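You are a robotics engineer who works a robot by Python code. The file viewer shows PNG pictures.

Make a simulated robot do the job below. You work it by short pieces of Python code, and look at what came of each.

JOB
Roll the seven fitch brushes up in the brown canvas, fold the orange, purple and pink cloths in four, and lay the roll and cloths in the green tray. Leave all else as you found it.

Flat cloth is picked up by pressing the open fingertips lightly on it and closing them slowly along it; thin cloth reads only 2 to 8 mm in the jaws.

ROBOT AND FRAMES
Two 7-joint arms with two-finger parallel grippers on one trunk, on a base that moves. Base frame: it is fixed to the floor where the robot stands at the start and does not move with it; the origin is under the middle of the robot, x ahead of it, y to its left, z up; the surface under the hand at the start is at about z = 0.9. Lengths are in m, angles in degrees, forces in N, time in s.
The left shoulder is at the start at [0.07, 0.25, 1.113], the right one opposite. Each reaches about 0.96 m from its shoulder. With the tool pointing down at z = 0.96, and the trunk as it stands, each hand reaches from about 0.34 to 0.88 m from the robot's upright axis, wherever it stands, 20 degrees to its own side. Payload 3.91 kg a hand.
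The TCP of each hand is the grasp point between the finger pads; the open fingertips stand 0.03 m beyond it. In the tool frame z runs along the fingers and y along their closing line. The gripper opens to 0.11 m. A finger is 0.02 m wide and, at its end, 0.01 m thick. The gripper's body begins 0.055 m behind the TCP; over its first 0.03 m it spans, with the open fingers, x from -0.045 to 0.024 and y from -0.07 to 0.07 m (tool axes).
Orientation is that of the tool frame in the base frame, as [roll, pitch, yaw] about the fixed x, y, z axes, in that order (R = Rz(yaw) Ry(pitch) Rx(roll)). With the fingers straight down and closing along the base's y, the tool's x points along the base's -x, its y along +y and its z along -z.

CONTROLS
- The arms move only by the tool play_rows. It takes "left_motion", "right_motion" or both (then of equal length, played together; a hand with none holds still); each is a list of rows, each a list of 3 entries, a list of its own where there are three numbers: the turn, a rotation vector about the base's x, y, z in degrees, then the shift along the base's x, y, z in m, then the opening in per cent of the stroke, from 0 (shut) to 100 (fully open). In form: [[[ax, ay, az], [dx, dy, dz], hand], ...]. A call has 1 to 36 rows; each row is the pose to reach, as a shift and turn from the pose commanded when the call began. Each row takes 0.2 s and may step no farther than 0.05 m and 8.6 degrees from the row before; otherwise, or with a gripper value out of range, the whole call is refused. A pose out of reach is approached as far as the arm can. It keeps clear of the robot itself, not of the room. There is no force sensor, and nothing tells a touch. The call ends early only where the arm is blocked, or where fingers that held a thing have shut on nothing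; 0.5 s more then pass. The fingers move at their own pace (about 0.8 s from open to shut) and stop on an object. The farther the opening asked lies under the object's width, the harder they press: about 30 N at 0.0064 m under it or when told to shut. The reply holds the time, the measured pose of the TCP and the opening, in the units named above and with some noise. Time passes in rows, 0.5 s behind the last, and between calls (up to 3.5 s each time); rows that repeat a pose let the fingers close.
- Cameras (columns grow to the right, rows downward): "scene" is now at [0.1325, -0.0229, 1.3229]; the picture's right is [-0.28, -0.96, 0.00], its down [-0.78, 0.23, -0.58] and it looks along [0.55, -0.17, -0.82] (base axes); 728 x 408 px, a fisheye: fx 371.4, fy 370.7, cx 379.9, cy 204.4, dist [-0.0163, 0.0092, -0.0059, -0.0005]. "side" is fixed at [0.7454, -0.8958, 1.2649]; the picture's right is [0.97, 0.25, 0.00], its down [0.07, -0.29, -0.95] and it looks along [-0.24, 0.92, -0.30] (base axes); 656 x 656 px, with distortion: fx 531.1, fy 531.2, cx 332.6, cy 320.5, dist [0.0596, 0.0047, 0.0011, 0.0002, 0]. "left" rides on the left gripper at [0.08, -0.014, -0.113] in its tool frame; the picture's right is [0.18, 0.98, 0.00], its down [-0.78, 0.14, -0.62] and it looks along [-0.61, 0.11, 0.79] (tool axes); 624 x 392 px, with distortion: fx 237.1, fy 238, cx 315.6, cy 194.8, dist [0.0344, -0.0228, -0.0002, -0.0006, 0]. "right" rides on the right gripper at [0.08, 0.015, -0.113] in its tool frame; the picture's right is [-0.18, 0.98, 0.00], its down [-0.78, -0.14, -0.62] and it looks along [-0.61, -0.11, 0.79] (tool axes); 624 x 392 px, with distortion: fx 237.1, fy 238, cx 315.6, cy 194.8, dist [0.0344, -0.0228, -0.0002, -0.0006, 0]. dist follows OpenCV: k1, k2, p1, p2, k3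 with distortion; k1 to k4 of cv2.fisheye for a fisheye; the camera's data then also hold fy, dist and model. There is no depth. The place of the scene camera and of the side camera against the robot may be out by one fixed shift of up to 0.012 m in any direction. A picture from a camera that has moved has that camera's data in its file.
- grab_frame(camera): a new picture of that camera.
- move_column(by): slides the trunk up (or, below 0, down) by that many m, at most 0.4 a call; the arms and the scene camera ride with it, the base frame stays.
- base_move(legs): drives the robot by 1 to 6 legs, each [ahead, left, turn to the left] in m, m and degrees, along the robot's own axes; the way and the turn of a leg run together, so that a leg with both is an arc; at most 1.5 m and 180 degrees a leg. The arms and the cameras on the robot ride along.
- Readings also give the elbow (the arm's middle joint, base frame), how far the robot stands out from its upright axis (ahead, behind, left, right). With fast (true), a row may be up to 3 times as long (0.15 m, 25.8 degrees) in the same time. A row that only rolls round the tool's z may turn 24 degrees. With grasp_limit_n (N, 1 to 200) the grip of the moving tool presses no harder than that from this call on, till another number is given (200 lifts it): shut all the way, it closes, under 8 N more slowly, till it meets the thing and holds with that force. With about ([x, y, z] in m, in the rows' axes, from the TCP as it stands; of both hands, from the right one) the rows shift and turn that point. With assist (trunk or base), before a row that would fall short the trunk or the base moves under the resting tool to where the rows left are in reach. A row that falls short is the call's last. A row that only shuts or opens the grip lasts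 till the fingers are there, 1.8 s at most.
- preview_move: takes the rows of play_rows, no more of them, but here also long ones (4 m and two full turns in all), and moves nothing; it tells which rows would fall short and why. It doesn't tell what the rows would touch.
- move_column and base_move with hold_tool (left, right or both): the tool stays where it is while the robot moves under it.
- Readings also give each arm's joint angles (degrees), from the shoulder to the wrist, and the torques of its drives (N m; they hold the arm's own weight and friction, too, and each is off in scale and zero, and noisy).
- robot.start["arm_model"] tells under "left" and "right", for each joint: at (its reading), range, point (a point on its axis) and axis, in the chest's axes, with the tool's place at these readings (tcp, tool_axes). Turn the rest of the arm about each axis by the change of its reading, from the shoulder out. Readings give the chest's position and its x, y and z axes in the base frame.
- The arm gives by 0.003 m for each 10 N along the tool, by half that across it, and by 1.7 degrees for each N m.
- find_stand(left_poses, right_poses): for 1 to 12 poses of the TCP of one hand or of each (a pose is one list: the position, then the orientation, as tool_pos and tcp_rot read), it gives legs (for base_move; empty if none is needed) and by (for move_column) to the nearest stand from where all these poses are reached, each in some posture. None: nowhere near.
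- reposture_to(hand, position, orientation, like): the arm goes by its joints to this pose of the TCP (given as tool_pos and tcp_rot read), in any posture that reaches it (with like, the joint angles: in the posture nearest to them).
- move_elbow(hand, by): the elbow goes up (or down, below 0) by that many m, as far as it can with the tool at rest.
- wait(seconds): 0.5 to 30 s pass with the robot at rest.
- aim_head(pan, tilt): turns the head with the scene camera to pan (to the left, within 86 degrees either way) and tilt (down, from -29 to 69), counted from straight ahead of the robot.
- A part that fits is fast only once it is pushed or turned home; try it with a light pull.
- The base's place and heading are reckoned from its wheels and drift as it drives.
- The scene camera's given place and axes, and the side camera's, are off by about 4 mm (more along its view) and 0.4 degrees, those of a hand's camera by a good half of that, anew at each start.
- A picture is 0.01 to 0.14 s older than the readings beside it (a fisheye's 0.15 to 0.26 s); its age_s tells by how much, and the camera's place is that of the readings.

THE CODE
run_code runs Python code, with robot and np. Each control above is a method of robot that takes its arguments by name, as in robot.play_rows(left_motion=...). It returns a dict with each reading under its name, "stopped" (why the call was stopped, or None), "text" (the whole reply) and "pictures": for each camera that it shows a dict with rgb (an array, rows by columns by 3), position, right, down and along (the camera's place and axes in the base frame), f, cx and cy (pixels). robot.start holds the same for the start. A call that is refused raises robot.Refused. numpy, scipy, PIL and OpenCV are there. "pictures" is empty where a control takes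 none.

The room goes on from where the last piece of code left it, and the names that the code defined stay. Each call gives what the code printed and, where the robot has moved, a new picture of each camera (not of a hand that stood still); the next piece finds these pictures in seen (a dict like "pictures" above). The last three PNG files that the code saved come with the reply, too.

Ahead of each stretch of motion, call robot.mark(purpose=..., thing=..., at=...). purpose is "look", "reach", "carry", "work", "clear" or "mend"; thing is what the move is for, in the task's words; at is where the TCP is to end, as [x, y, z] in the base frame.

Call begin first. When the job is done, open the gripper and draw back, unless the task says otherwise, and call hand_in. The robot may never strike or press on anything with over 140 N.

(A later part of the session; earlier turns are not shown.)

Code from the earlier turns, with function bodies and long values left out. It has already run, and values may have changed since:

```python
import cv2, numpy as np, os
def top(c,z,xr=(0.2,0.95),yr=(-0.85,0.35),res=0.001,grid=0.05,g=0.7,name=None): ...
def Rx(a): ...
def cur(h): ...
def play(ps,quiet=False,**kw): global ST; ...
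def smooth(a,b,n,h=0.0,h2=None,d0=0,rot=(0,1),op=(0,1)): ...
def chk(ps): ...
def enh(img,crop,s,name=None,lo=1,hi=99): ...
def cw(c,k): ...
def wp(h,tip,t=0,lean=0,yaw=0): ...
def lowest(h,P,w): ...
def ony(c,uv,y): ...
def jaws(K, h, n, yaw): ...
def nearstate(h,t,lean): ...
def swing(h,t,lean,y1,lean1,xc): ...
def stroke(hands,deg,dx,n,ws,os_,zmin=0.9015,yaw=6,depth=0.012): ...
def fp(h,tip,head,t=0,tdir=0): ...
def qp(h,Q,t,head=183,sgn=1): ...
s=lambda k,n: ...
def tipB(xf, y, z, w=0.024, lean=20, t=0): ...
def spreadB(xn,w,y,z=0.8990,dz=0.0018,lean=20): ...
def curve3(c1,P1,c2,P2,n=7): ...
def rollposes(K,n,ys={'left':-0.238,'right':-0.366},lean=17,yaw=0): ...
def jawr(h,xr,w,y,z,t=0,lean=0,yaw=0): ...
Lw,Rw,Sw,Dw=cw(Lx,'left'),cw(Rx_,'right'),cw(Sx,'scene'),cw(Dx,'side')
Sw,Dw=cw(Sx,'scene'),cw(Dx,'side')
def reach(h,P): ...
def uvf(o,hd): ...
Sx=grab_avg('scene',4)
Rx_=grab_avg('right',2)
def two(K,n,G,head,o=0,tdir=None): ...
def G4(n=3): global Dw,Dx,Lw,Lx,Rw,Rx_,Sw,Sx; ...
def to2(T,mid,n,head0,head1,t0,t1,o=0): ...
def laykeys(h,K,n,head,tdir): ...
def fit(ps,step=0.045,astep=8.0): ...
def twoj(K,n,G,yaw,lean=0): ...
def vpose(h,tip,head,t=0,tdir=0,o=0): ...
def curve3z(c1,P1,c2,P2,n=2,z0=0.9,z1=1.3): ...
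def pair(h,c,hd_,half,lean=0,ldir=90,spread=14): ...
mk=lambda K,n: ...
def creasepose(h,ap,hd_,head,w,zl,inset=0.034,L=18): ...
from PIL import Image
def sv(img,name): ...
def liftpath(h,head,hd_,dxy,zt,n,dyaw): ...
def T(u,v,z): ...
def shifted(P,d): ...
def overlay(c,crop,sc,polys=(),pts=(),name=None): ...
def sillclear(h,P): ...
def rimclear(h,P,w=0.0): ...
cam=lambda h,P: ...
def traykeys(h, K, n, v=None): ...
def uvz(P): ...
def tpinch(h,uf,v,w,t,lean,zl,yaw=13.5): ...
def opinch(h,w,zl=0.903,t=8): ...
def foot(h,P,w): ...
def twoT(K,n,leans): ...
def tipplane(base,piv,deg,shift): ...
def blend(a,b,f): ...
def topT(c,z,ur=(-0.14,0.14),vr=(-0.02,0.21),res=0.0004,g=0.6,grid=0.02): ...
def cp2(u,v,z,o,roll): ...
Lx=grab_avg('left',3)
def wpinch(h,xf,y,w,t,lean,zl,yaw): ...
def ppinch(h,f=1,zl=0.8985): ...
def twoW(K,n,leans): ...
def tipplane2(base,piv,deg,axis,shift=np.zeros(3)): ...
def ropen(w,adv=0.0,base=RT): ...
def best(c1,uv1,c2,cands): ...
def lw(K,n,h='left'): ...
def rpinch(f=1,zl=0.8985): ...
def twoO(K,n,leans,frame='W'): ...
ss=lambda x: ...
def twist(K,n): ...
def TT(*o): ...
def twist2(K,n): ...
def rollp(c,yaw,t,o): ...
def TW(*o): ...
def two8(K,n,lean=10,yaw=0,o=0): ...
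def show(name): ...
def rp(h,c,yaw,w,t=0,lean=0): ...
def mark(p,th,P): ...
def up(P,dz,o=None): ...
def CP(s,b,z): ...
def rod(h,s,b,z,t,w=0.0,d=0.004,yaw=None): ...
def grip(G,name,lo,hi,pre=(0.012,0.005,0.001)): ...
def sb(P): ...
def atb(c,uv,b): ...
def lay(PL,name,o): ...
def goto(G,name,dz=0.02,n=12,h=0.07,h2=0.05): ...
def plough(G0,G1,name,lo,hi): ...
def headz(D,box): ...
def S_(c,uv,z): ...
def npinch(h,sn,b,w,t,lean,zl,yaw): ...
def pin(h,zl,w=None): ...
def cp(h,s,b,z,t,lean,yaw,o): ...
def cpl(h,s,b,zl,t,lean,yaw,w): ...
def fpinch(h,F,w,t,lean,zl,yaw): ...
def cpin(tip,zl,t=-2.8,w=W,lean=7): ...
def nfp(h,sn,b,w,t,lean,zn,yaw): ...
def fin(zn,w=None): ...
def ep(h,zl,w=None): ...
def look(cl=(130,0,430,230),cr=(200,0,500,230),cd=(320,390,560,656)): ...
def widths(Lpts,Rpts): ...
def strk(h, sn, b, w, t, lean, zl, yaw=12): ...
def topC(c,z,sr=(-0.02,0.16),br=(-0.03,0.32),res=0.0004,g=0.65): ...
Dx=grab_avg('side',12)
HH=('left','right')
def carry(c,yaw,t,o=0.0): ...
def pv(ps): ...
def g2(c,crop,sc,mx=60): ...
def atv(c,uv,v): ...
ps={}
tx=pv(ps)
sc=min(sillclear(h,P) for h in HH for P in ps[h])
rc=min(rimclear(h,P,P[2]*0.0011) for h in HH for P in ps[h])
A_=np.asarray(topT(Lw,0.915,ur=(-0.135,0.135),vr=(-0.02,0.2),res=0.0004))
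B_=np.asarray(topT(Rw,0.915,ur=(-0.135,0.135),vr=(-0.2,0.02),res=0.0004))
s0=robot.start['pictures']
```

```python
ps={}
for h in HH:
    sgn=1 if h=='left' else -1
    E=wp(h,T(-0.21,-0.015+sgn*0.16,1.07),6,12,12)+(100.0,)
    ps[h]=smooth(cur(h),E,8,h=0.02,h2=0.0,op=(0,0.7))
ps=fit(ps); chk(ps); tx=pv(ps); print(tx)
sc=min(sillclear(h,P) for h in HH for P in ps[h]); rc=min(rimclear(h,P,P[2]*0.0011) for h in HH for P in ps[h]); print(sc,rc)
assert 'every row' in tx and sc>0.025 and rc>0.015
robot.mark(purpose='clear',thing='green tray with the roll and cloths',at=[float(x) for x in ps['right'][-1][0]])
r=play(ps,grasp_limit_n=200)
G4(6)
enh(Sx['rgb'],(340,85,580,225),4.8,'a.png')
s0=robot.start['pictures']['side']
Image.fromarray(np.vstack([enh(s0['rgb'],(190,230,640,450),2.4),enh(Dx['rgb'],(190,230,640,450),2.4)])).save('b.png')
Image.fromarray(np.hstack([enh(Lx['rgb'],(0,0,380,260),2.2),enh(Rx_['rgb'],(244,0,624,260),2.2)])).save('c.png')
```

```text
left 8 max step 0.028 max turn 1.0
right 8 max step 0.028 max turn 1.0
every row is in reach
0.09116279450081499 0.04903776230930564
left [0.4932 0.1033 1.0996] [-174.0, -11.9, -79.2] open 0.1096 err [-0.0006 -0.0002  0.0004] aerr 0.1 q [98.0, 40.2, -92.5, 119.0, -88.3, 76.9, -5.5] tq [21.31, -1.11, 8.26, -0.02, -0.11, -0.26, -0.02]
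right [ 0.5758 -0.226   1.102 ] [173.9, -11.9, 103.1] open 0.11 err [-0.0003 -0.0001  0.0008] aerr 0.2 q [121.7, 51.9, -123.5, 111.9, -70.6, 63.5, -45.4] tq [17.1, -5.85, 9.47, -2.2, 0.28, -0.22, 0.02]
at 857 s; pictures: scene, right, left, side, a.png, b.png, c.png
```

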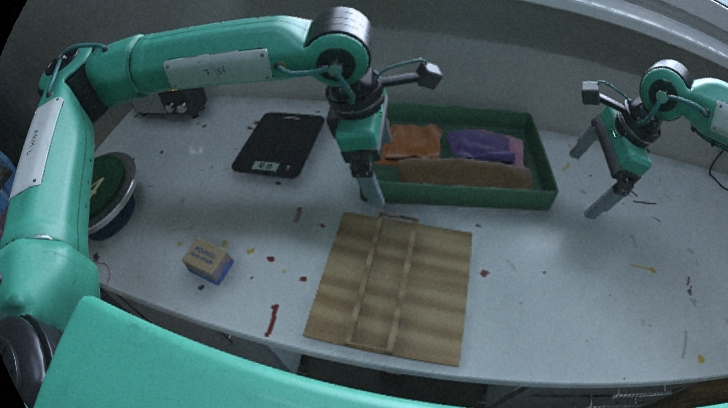

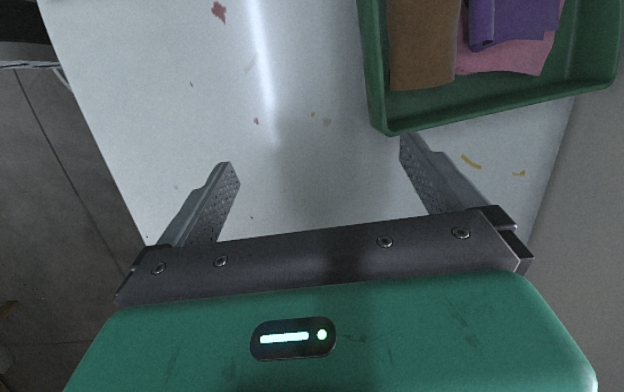

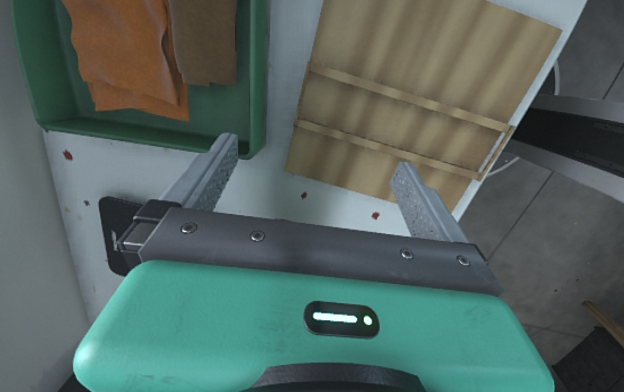

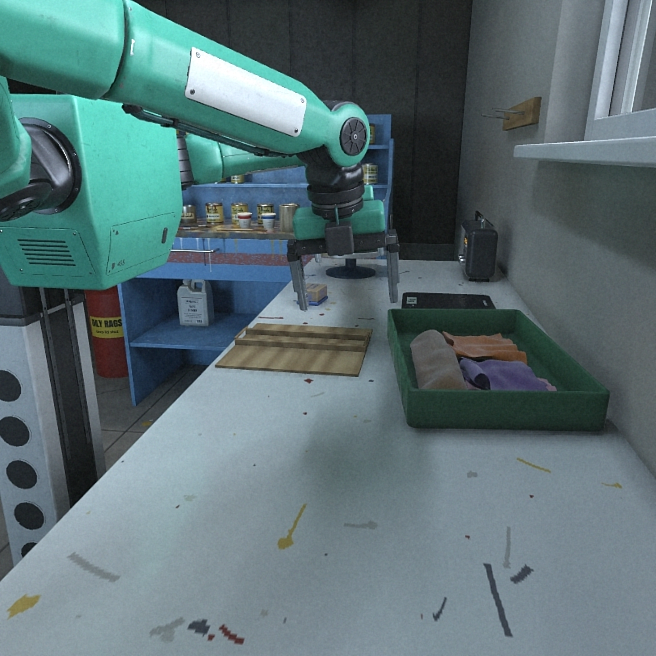

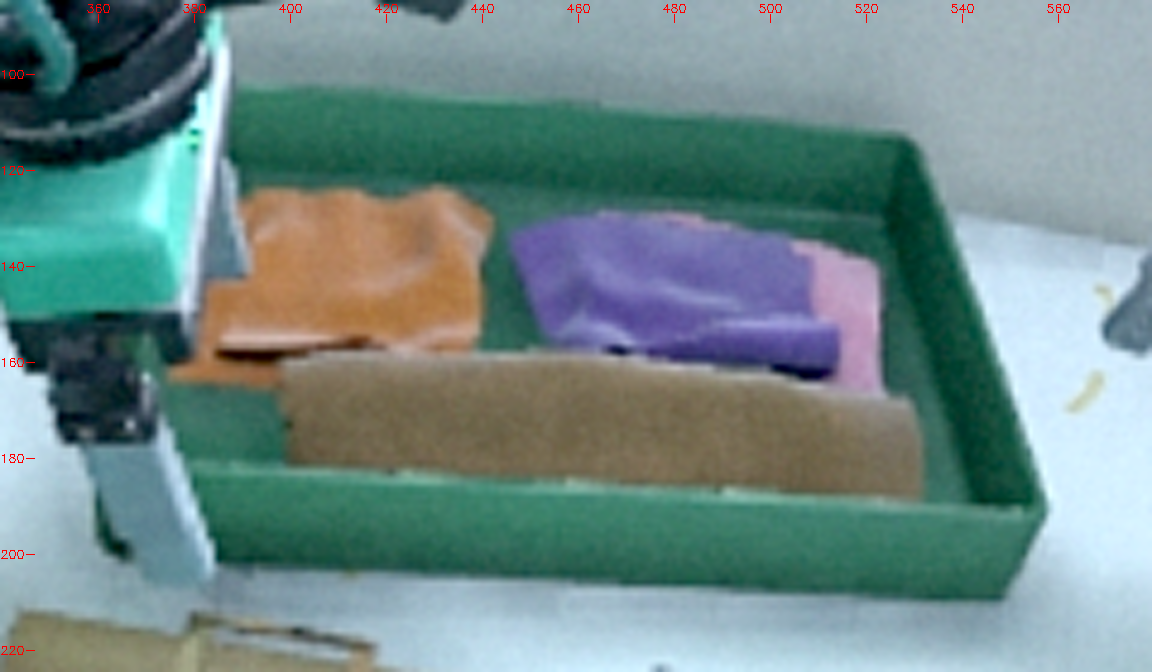

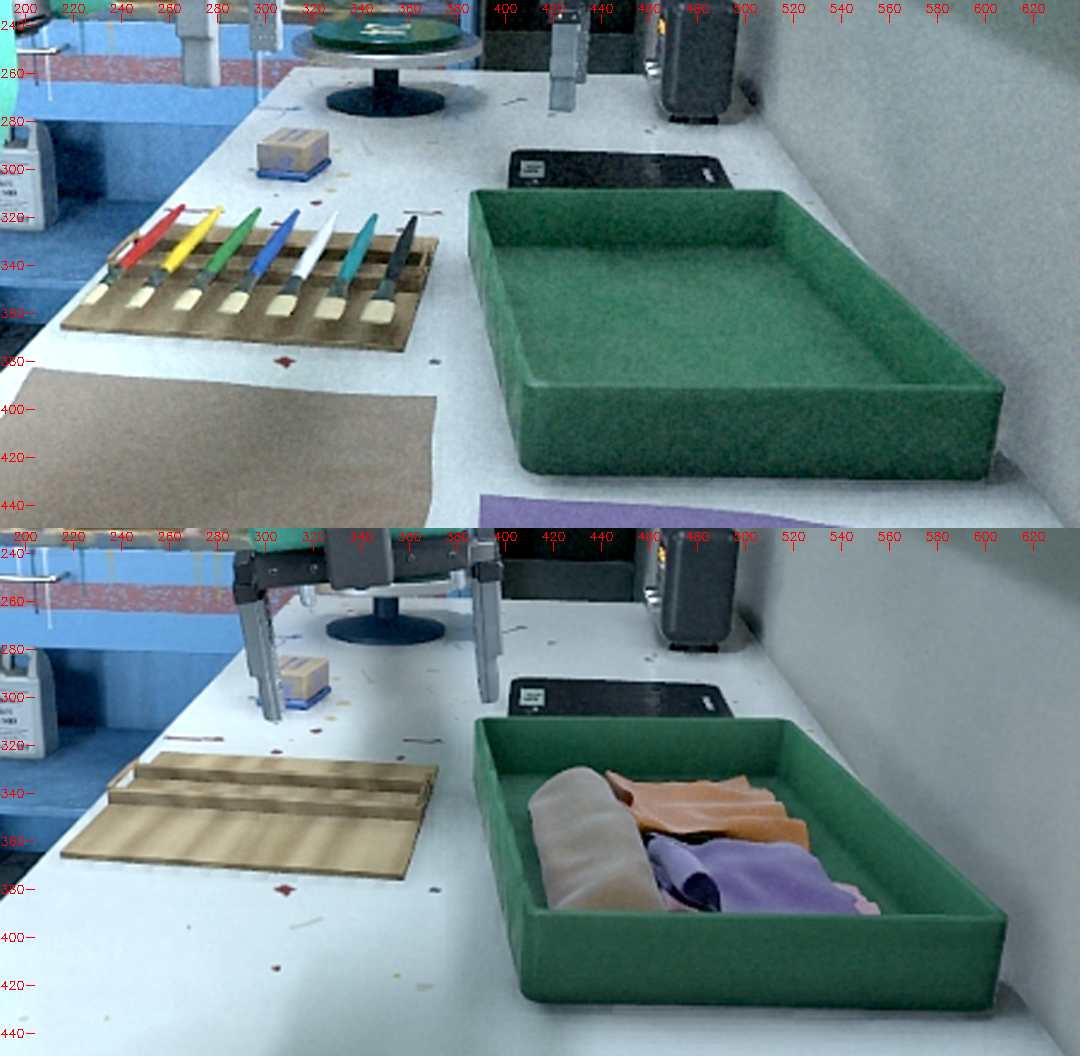

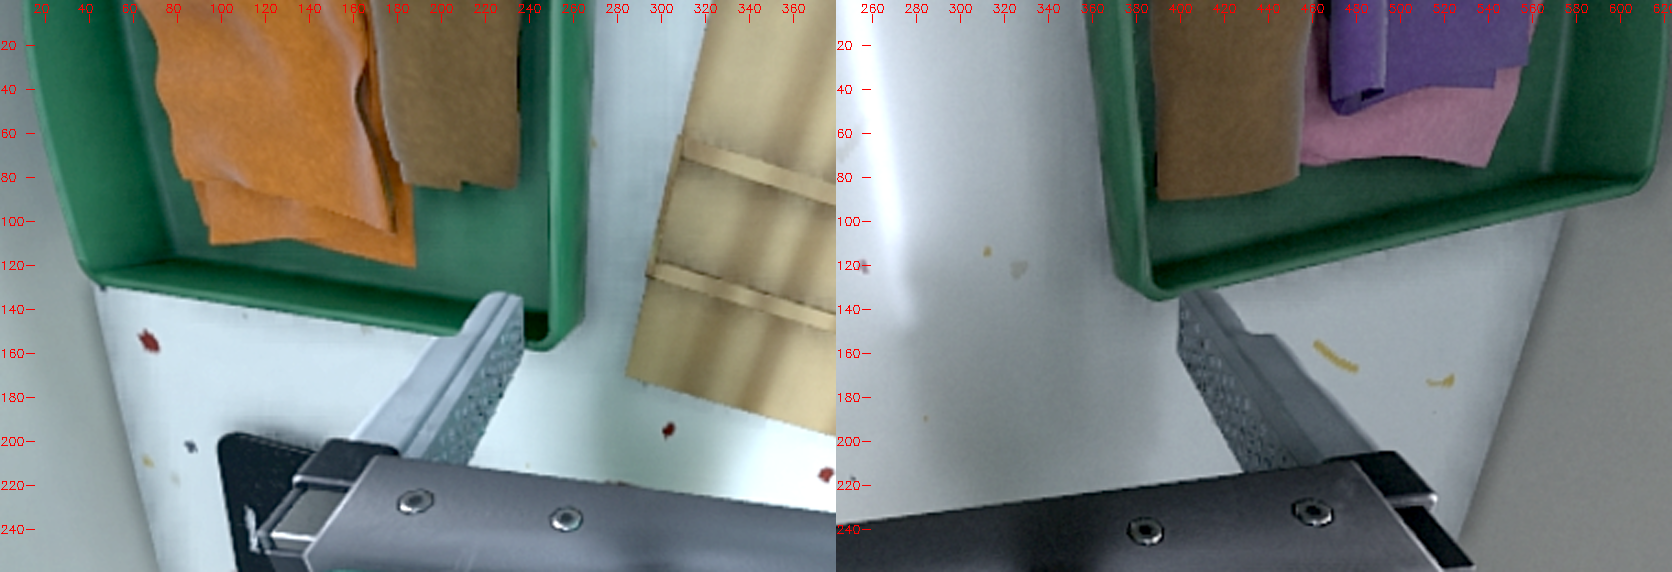

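```python
old={k:np.asarray(c['rgb']).astype(float) for k,c in (('S',Sx),('D',Dx),('L',Lx),('R',Rx_))}
r=robot.wait(seconds=6)
G4(6)
Image.fromarray(np.vstack([np.hstack([enh(old['D'].astype(np.uint8),(390,310,570,400),3.5),enh(Dx['rgb'],(390,310,570,400),3.5)]),
                           np.hstack([enh(old['L'].astype(np.uint8),(90,20,270,110),3.5),enh(Lx['rgb'],(90,20,270,110),3.5)]),
                           np.hstack([enh(old['R'].astype(np.uint8),(370,10,550,100),3.5),enh(Rx_['rgb'],(370,10,550,100),3.5)])])).save('a.png')
enh(Sx['rgb'],(0,0,728,408),1.8,'b.png');
```

```text
at 863 s; pictures: scene, side, a.png, b.png
```

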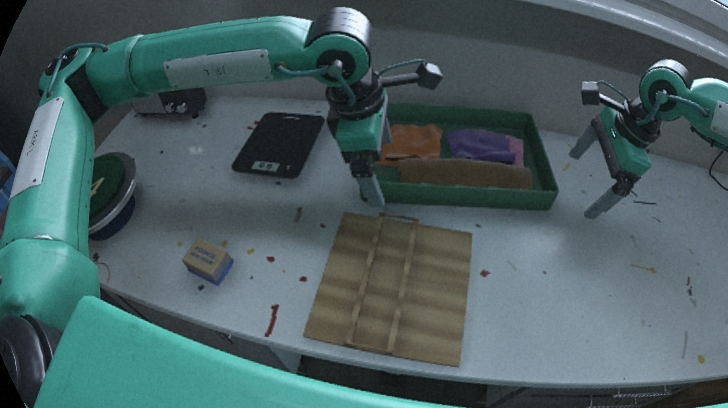

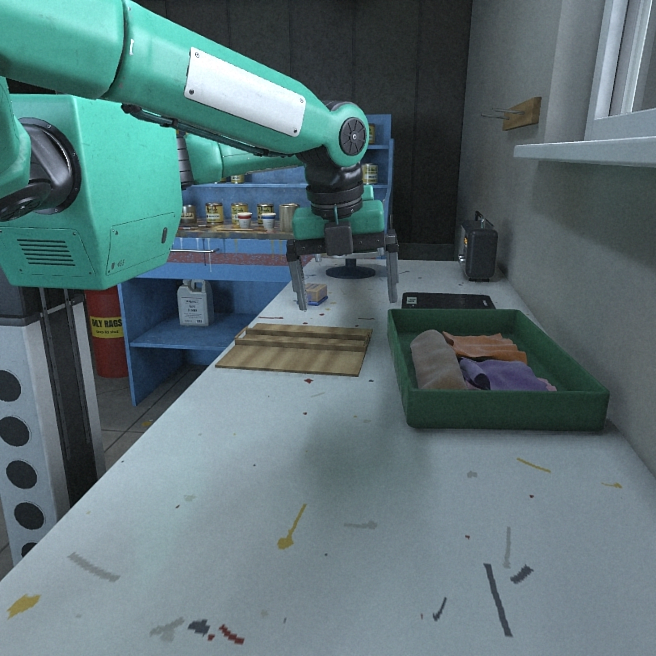

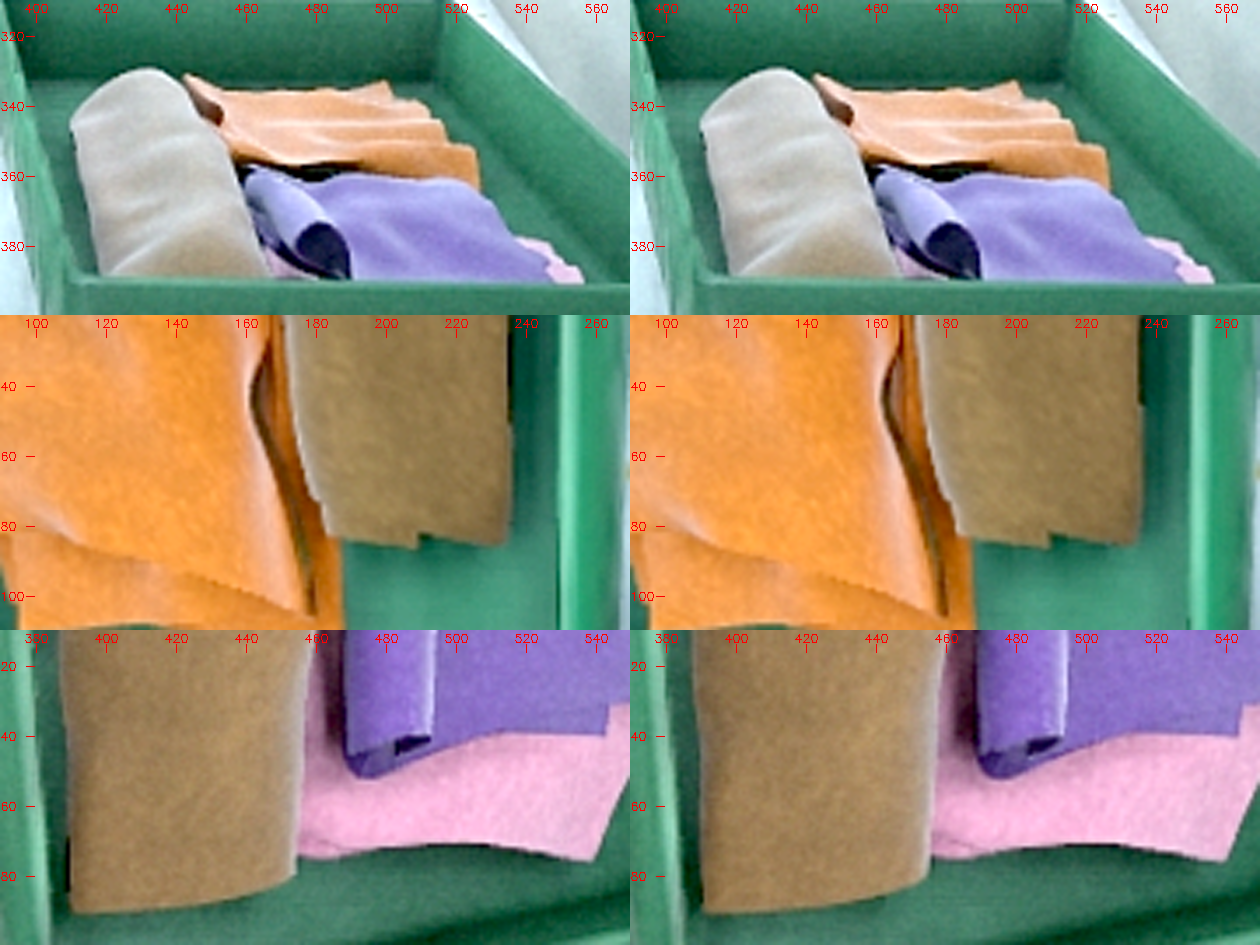

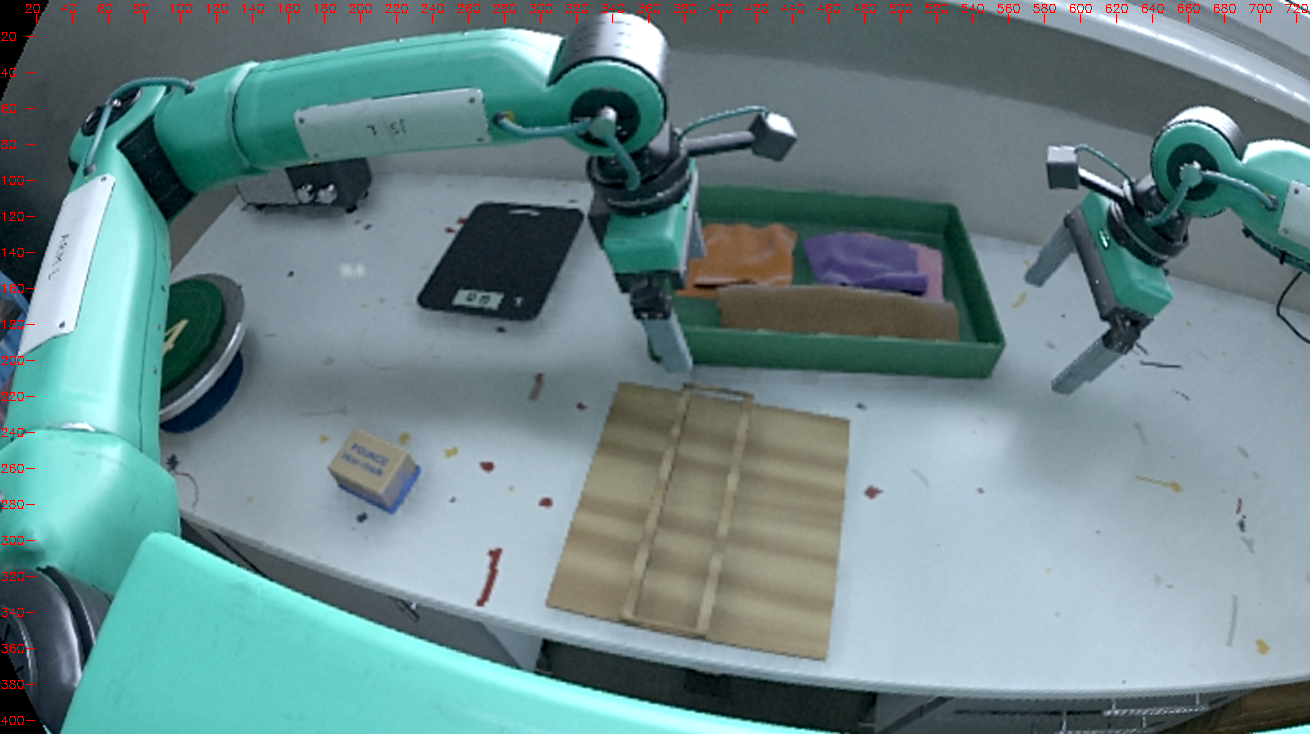

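Request:
hand_in()

```text
Handed in.
```

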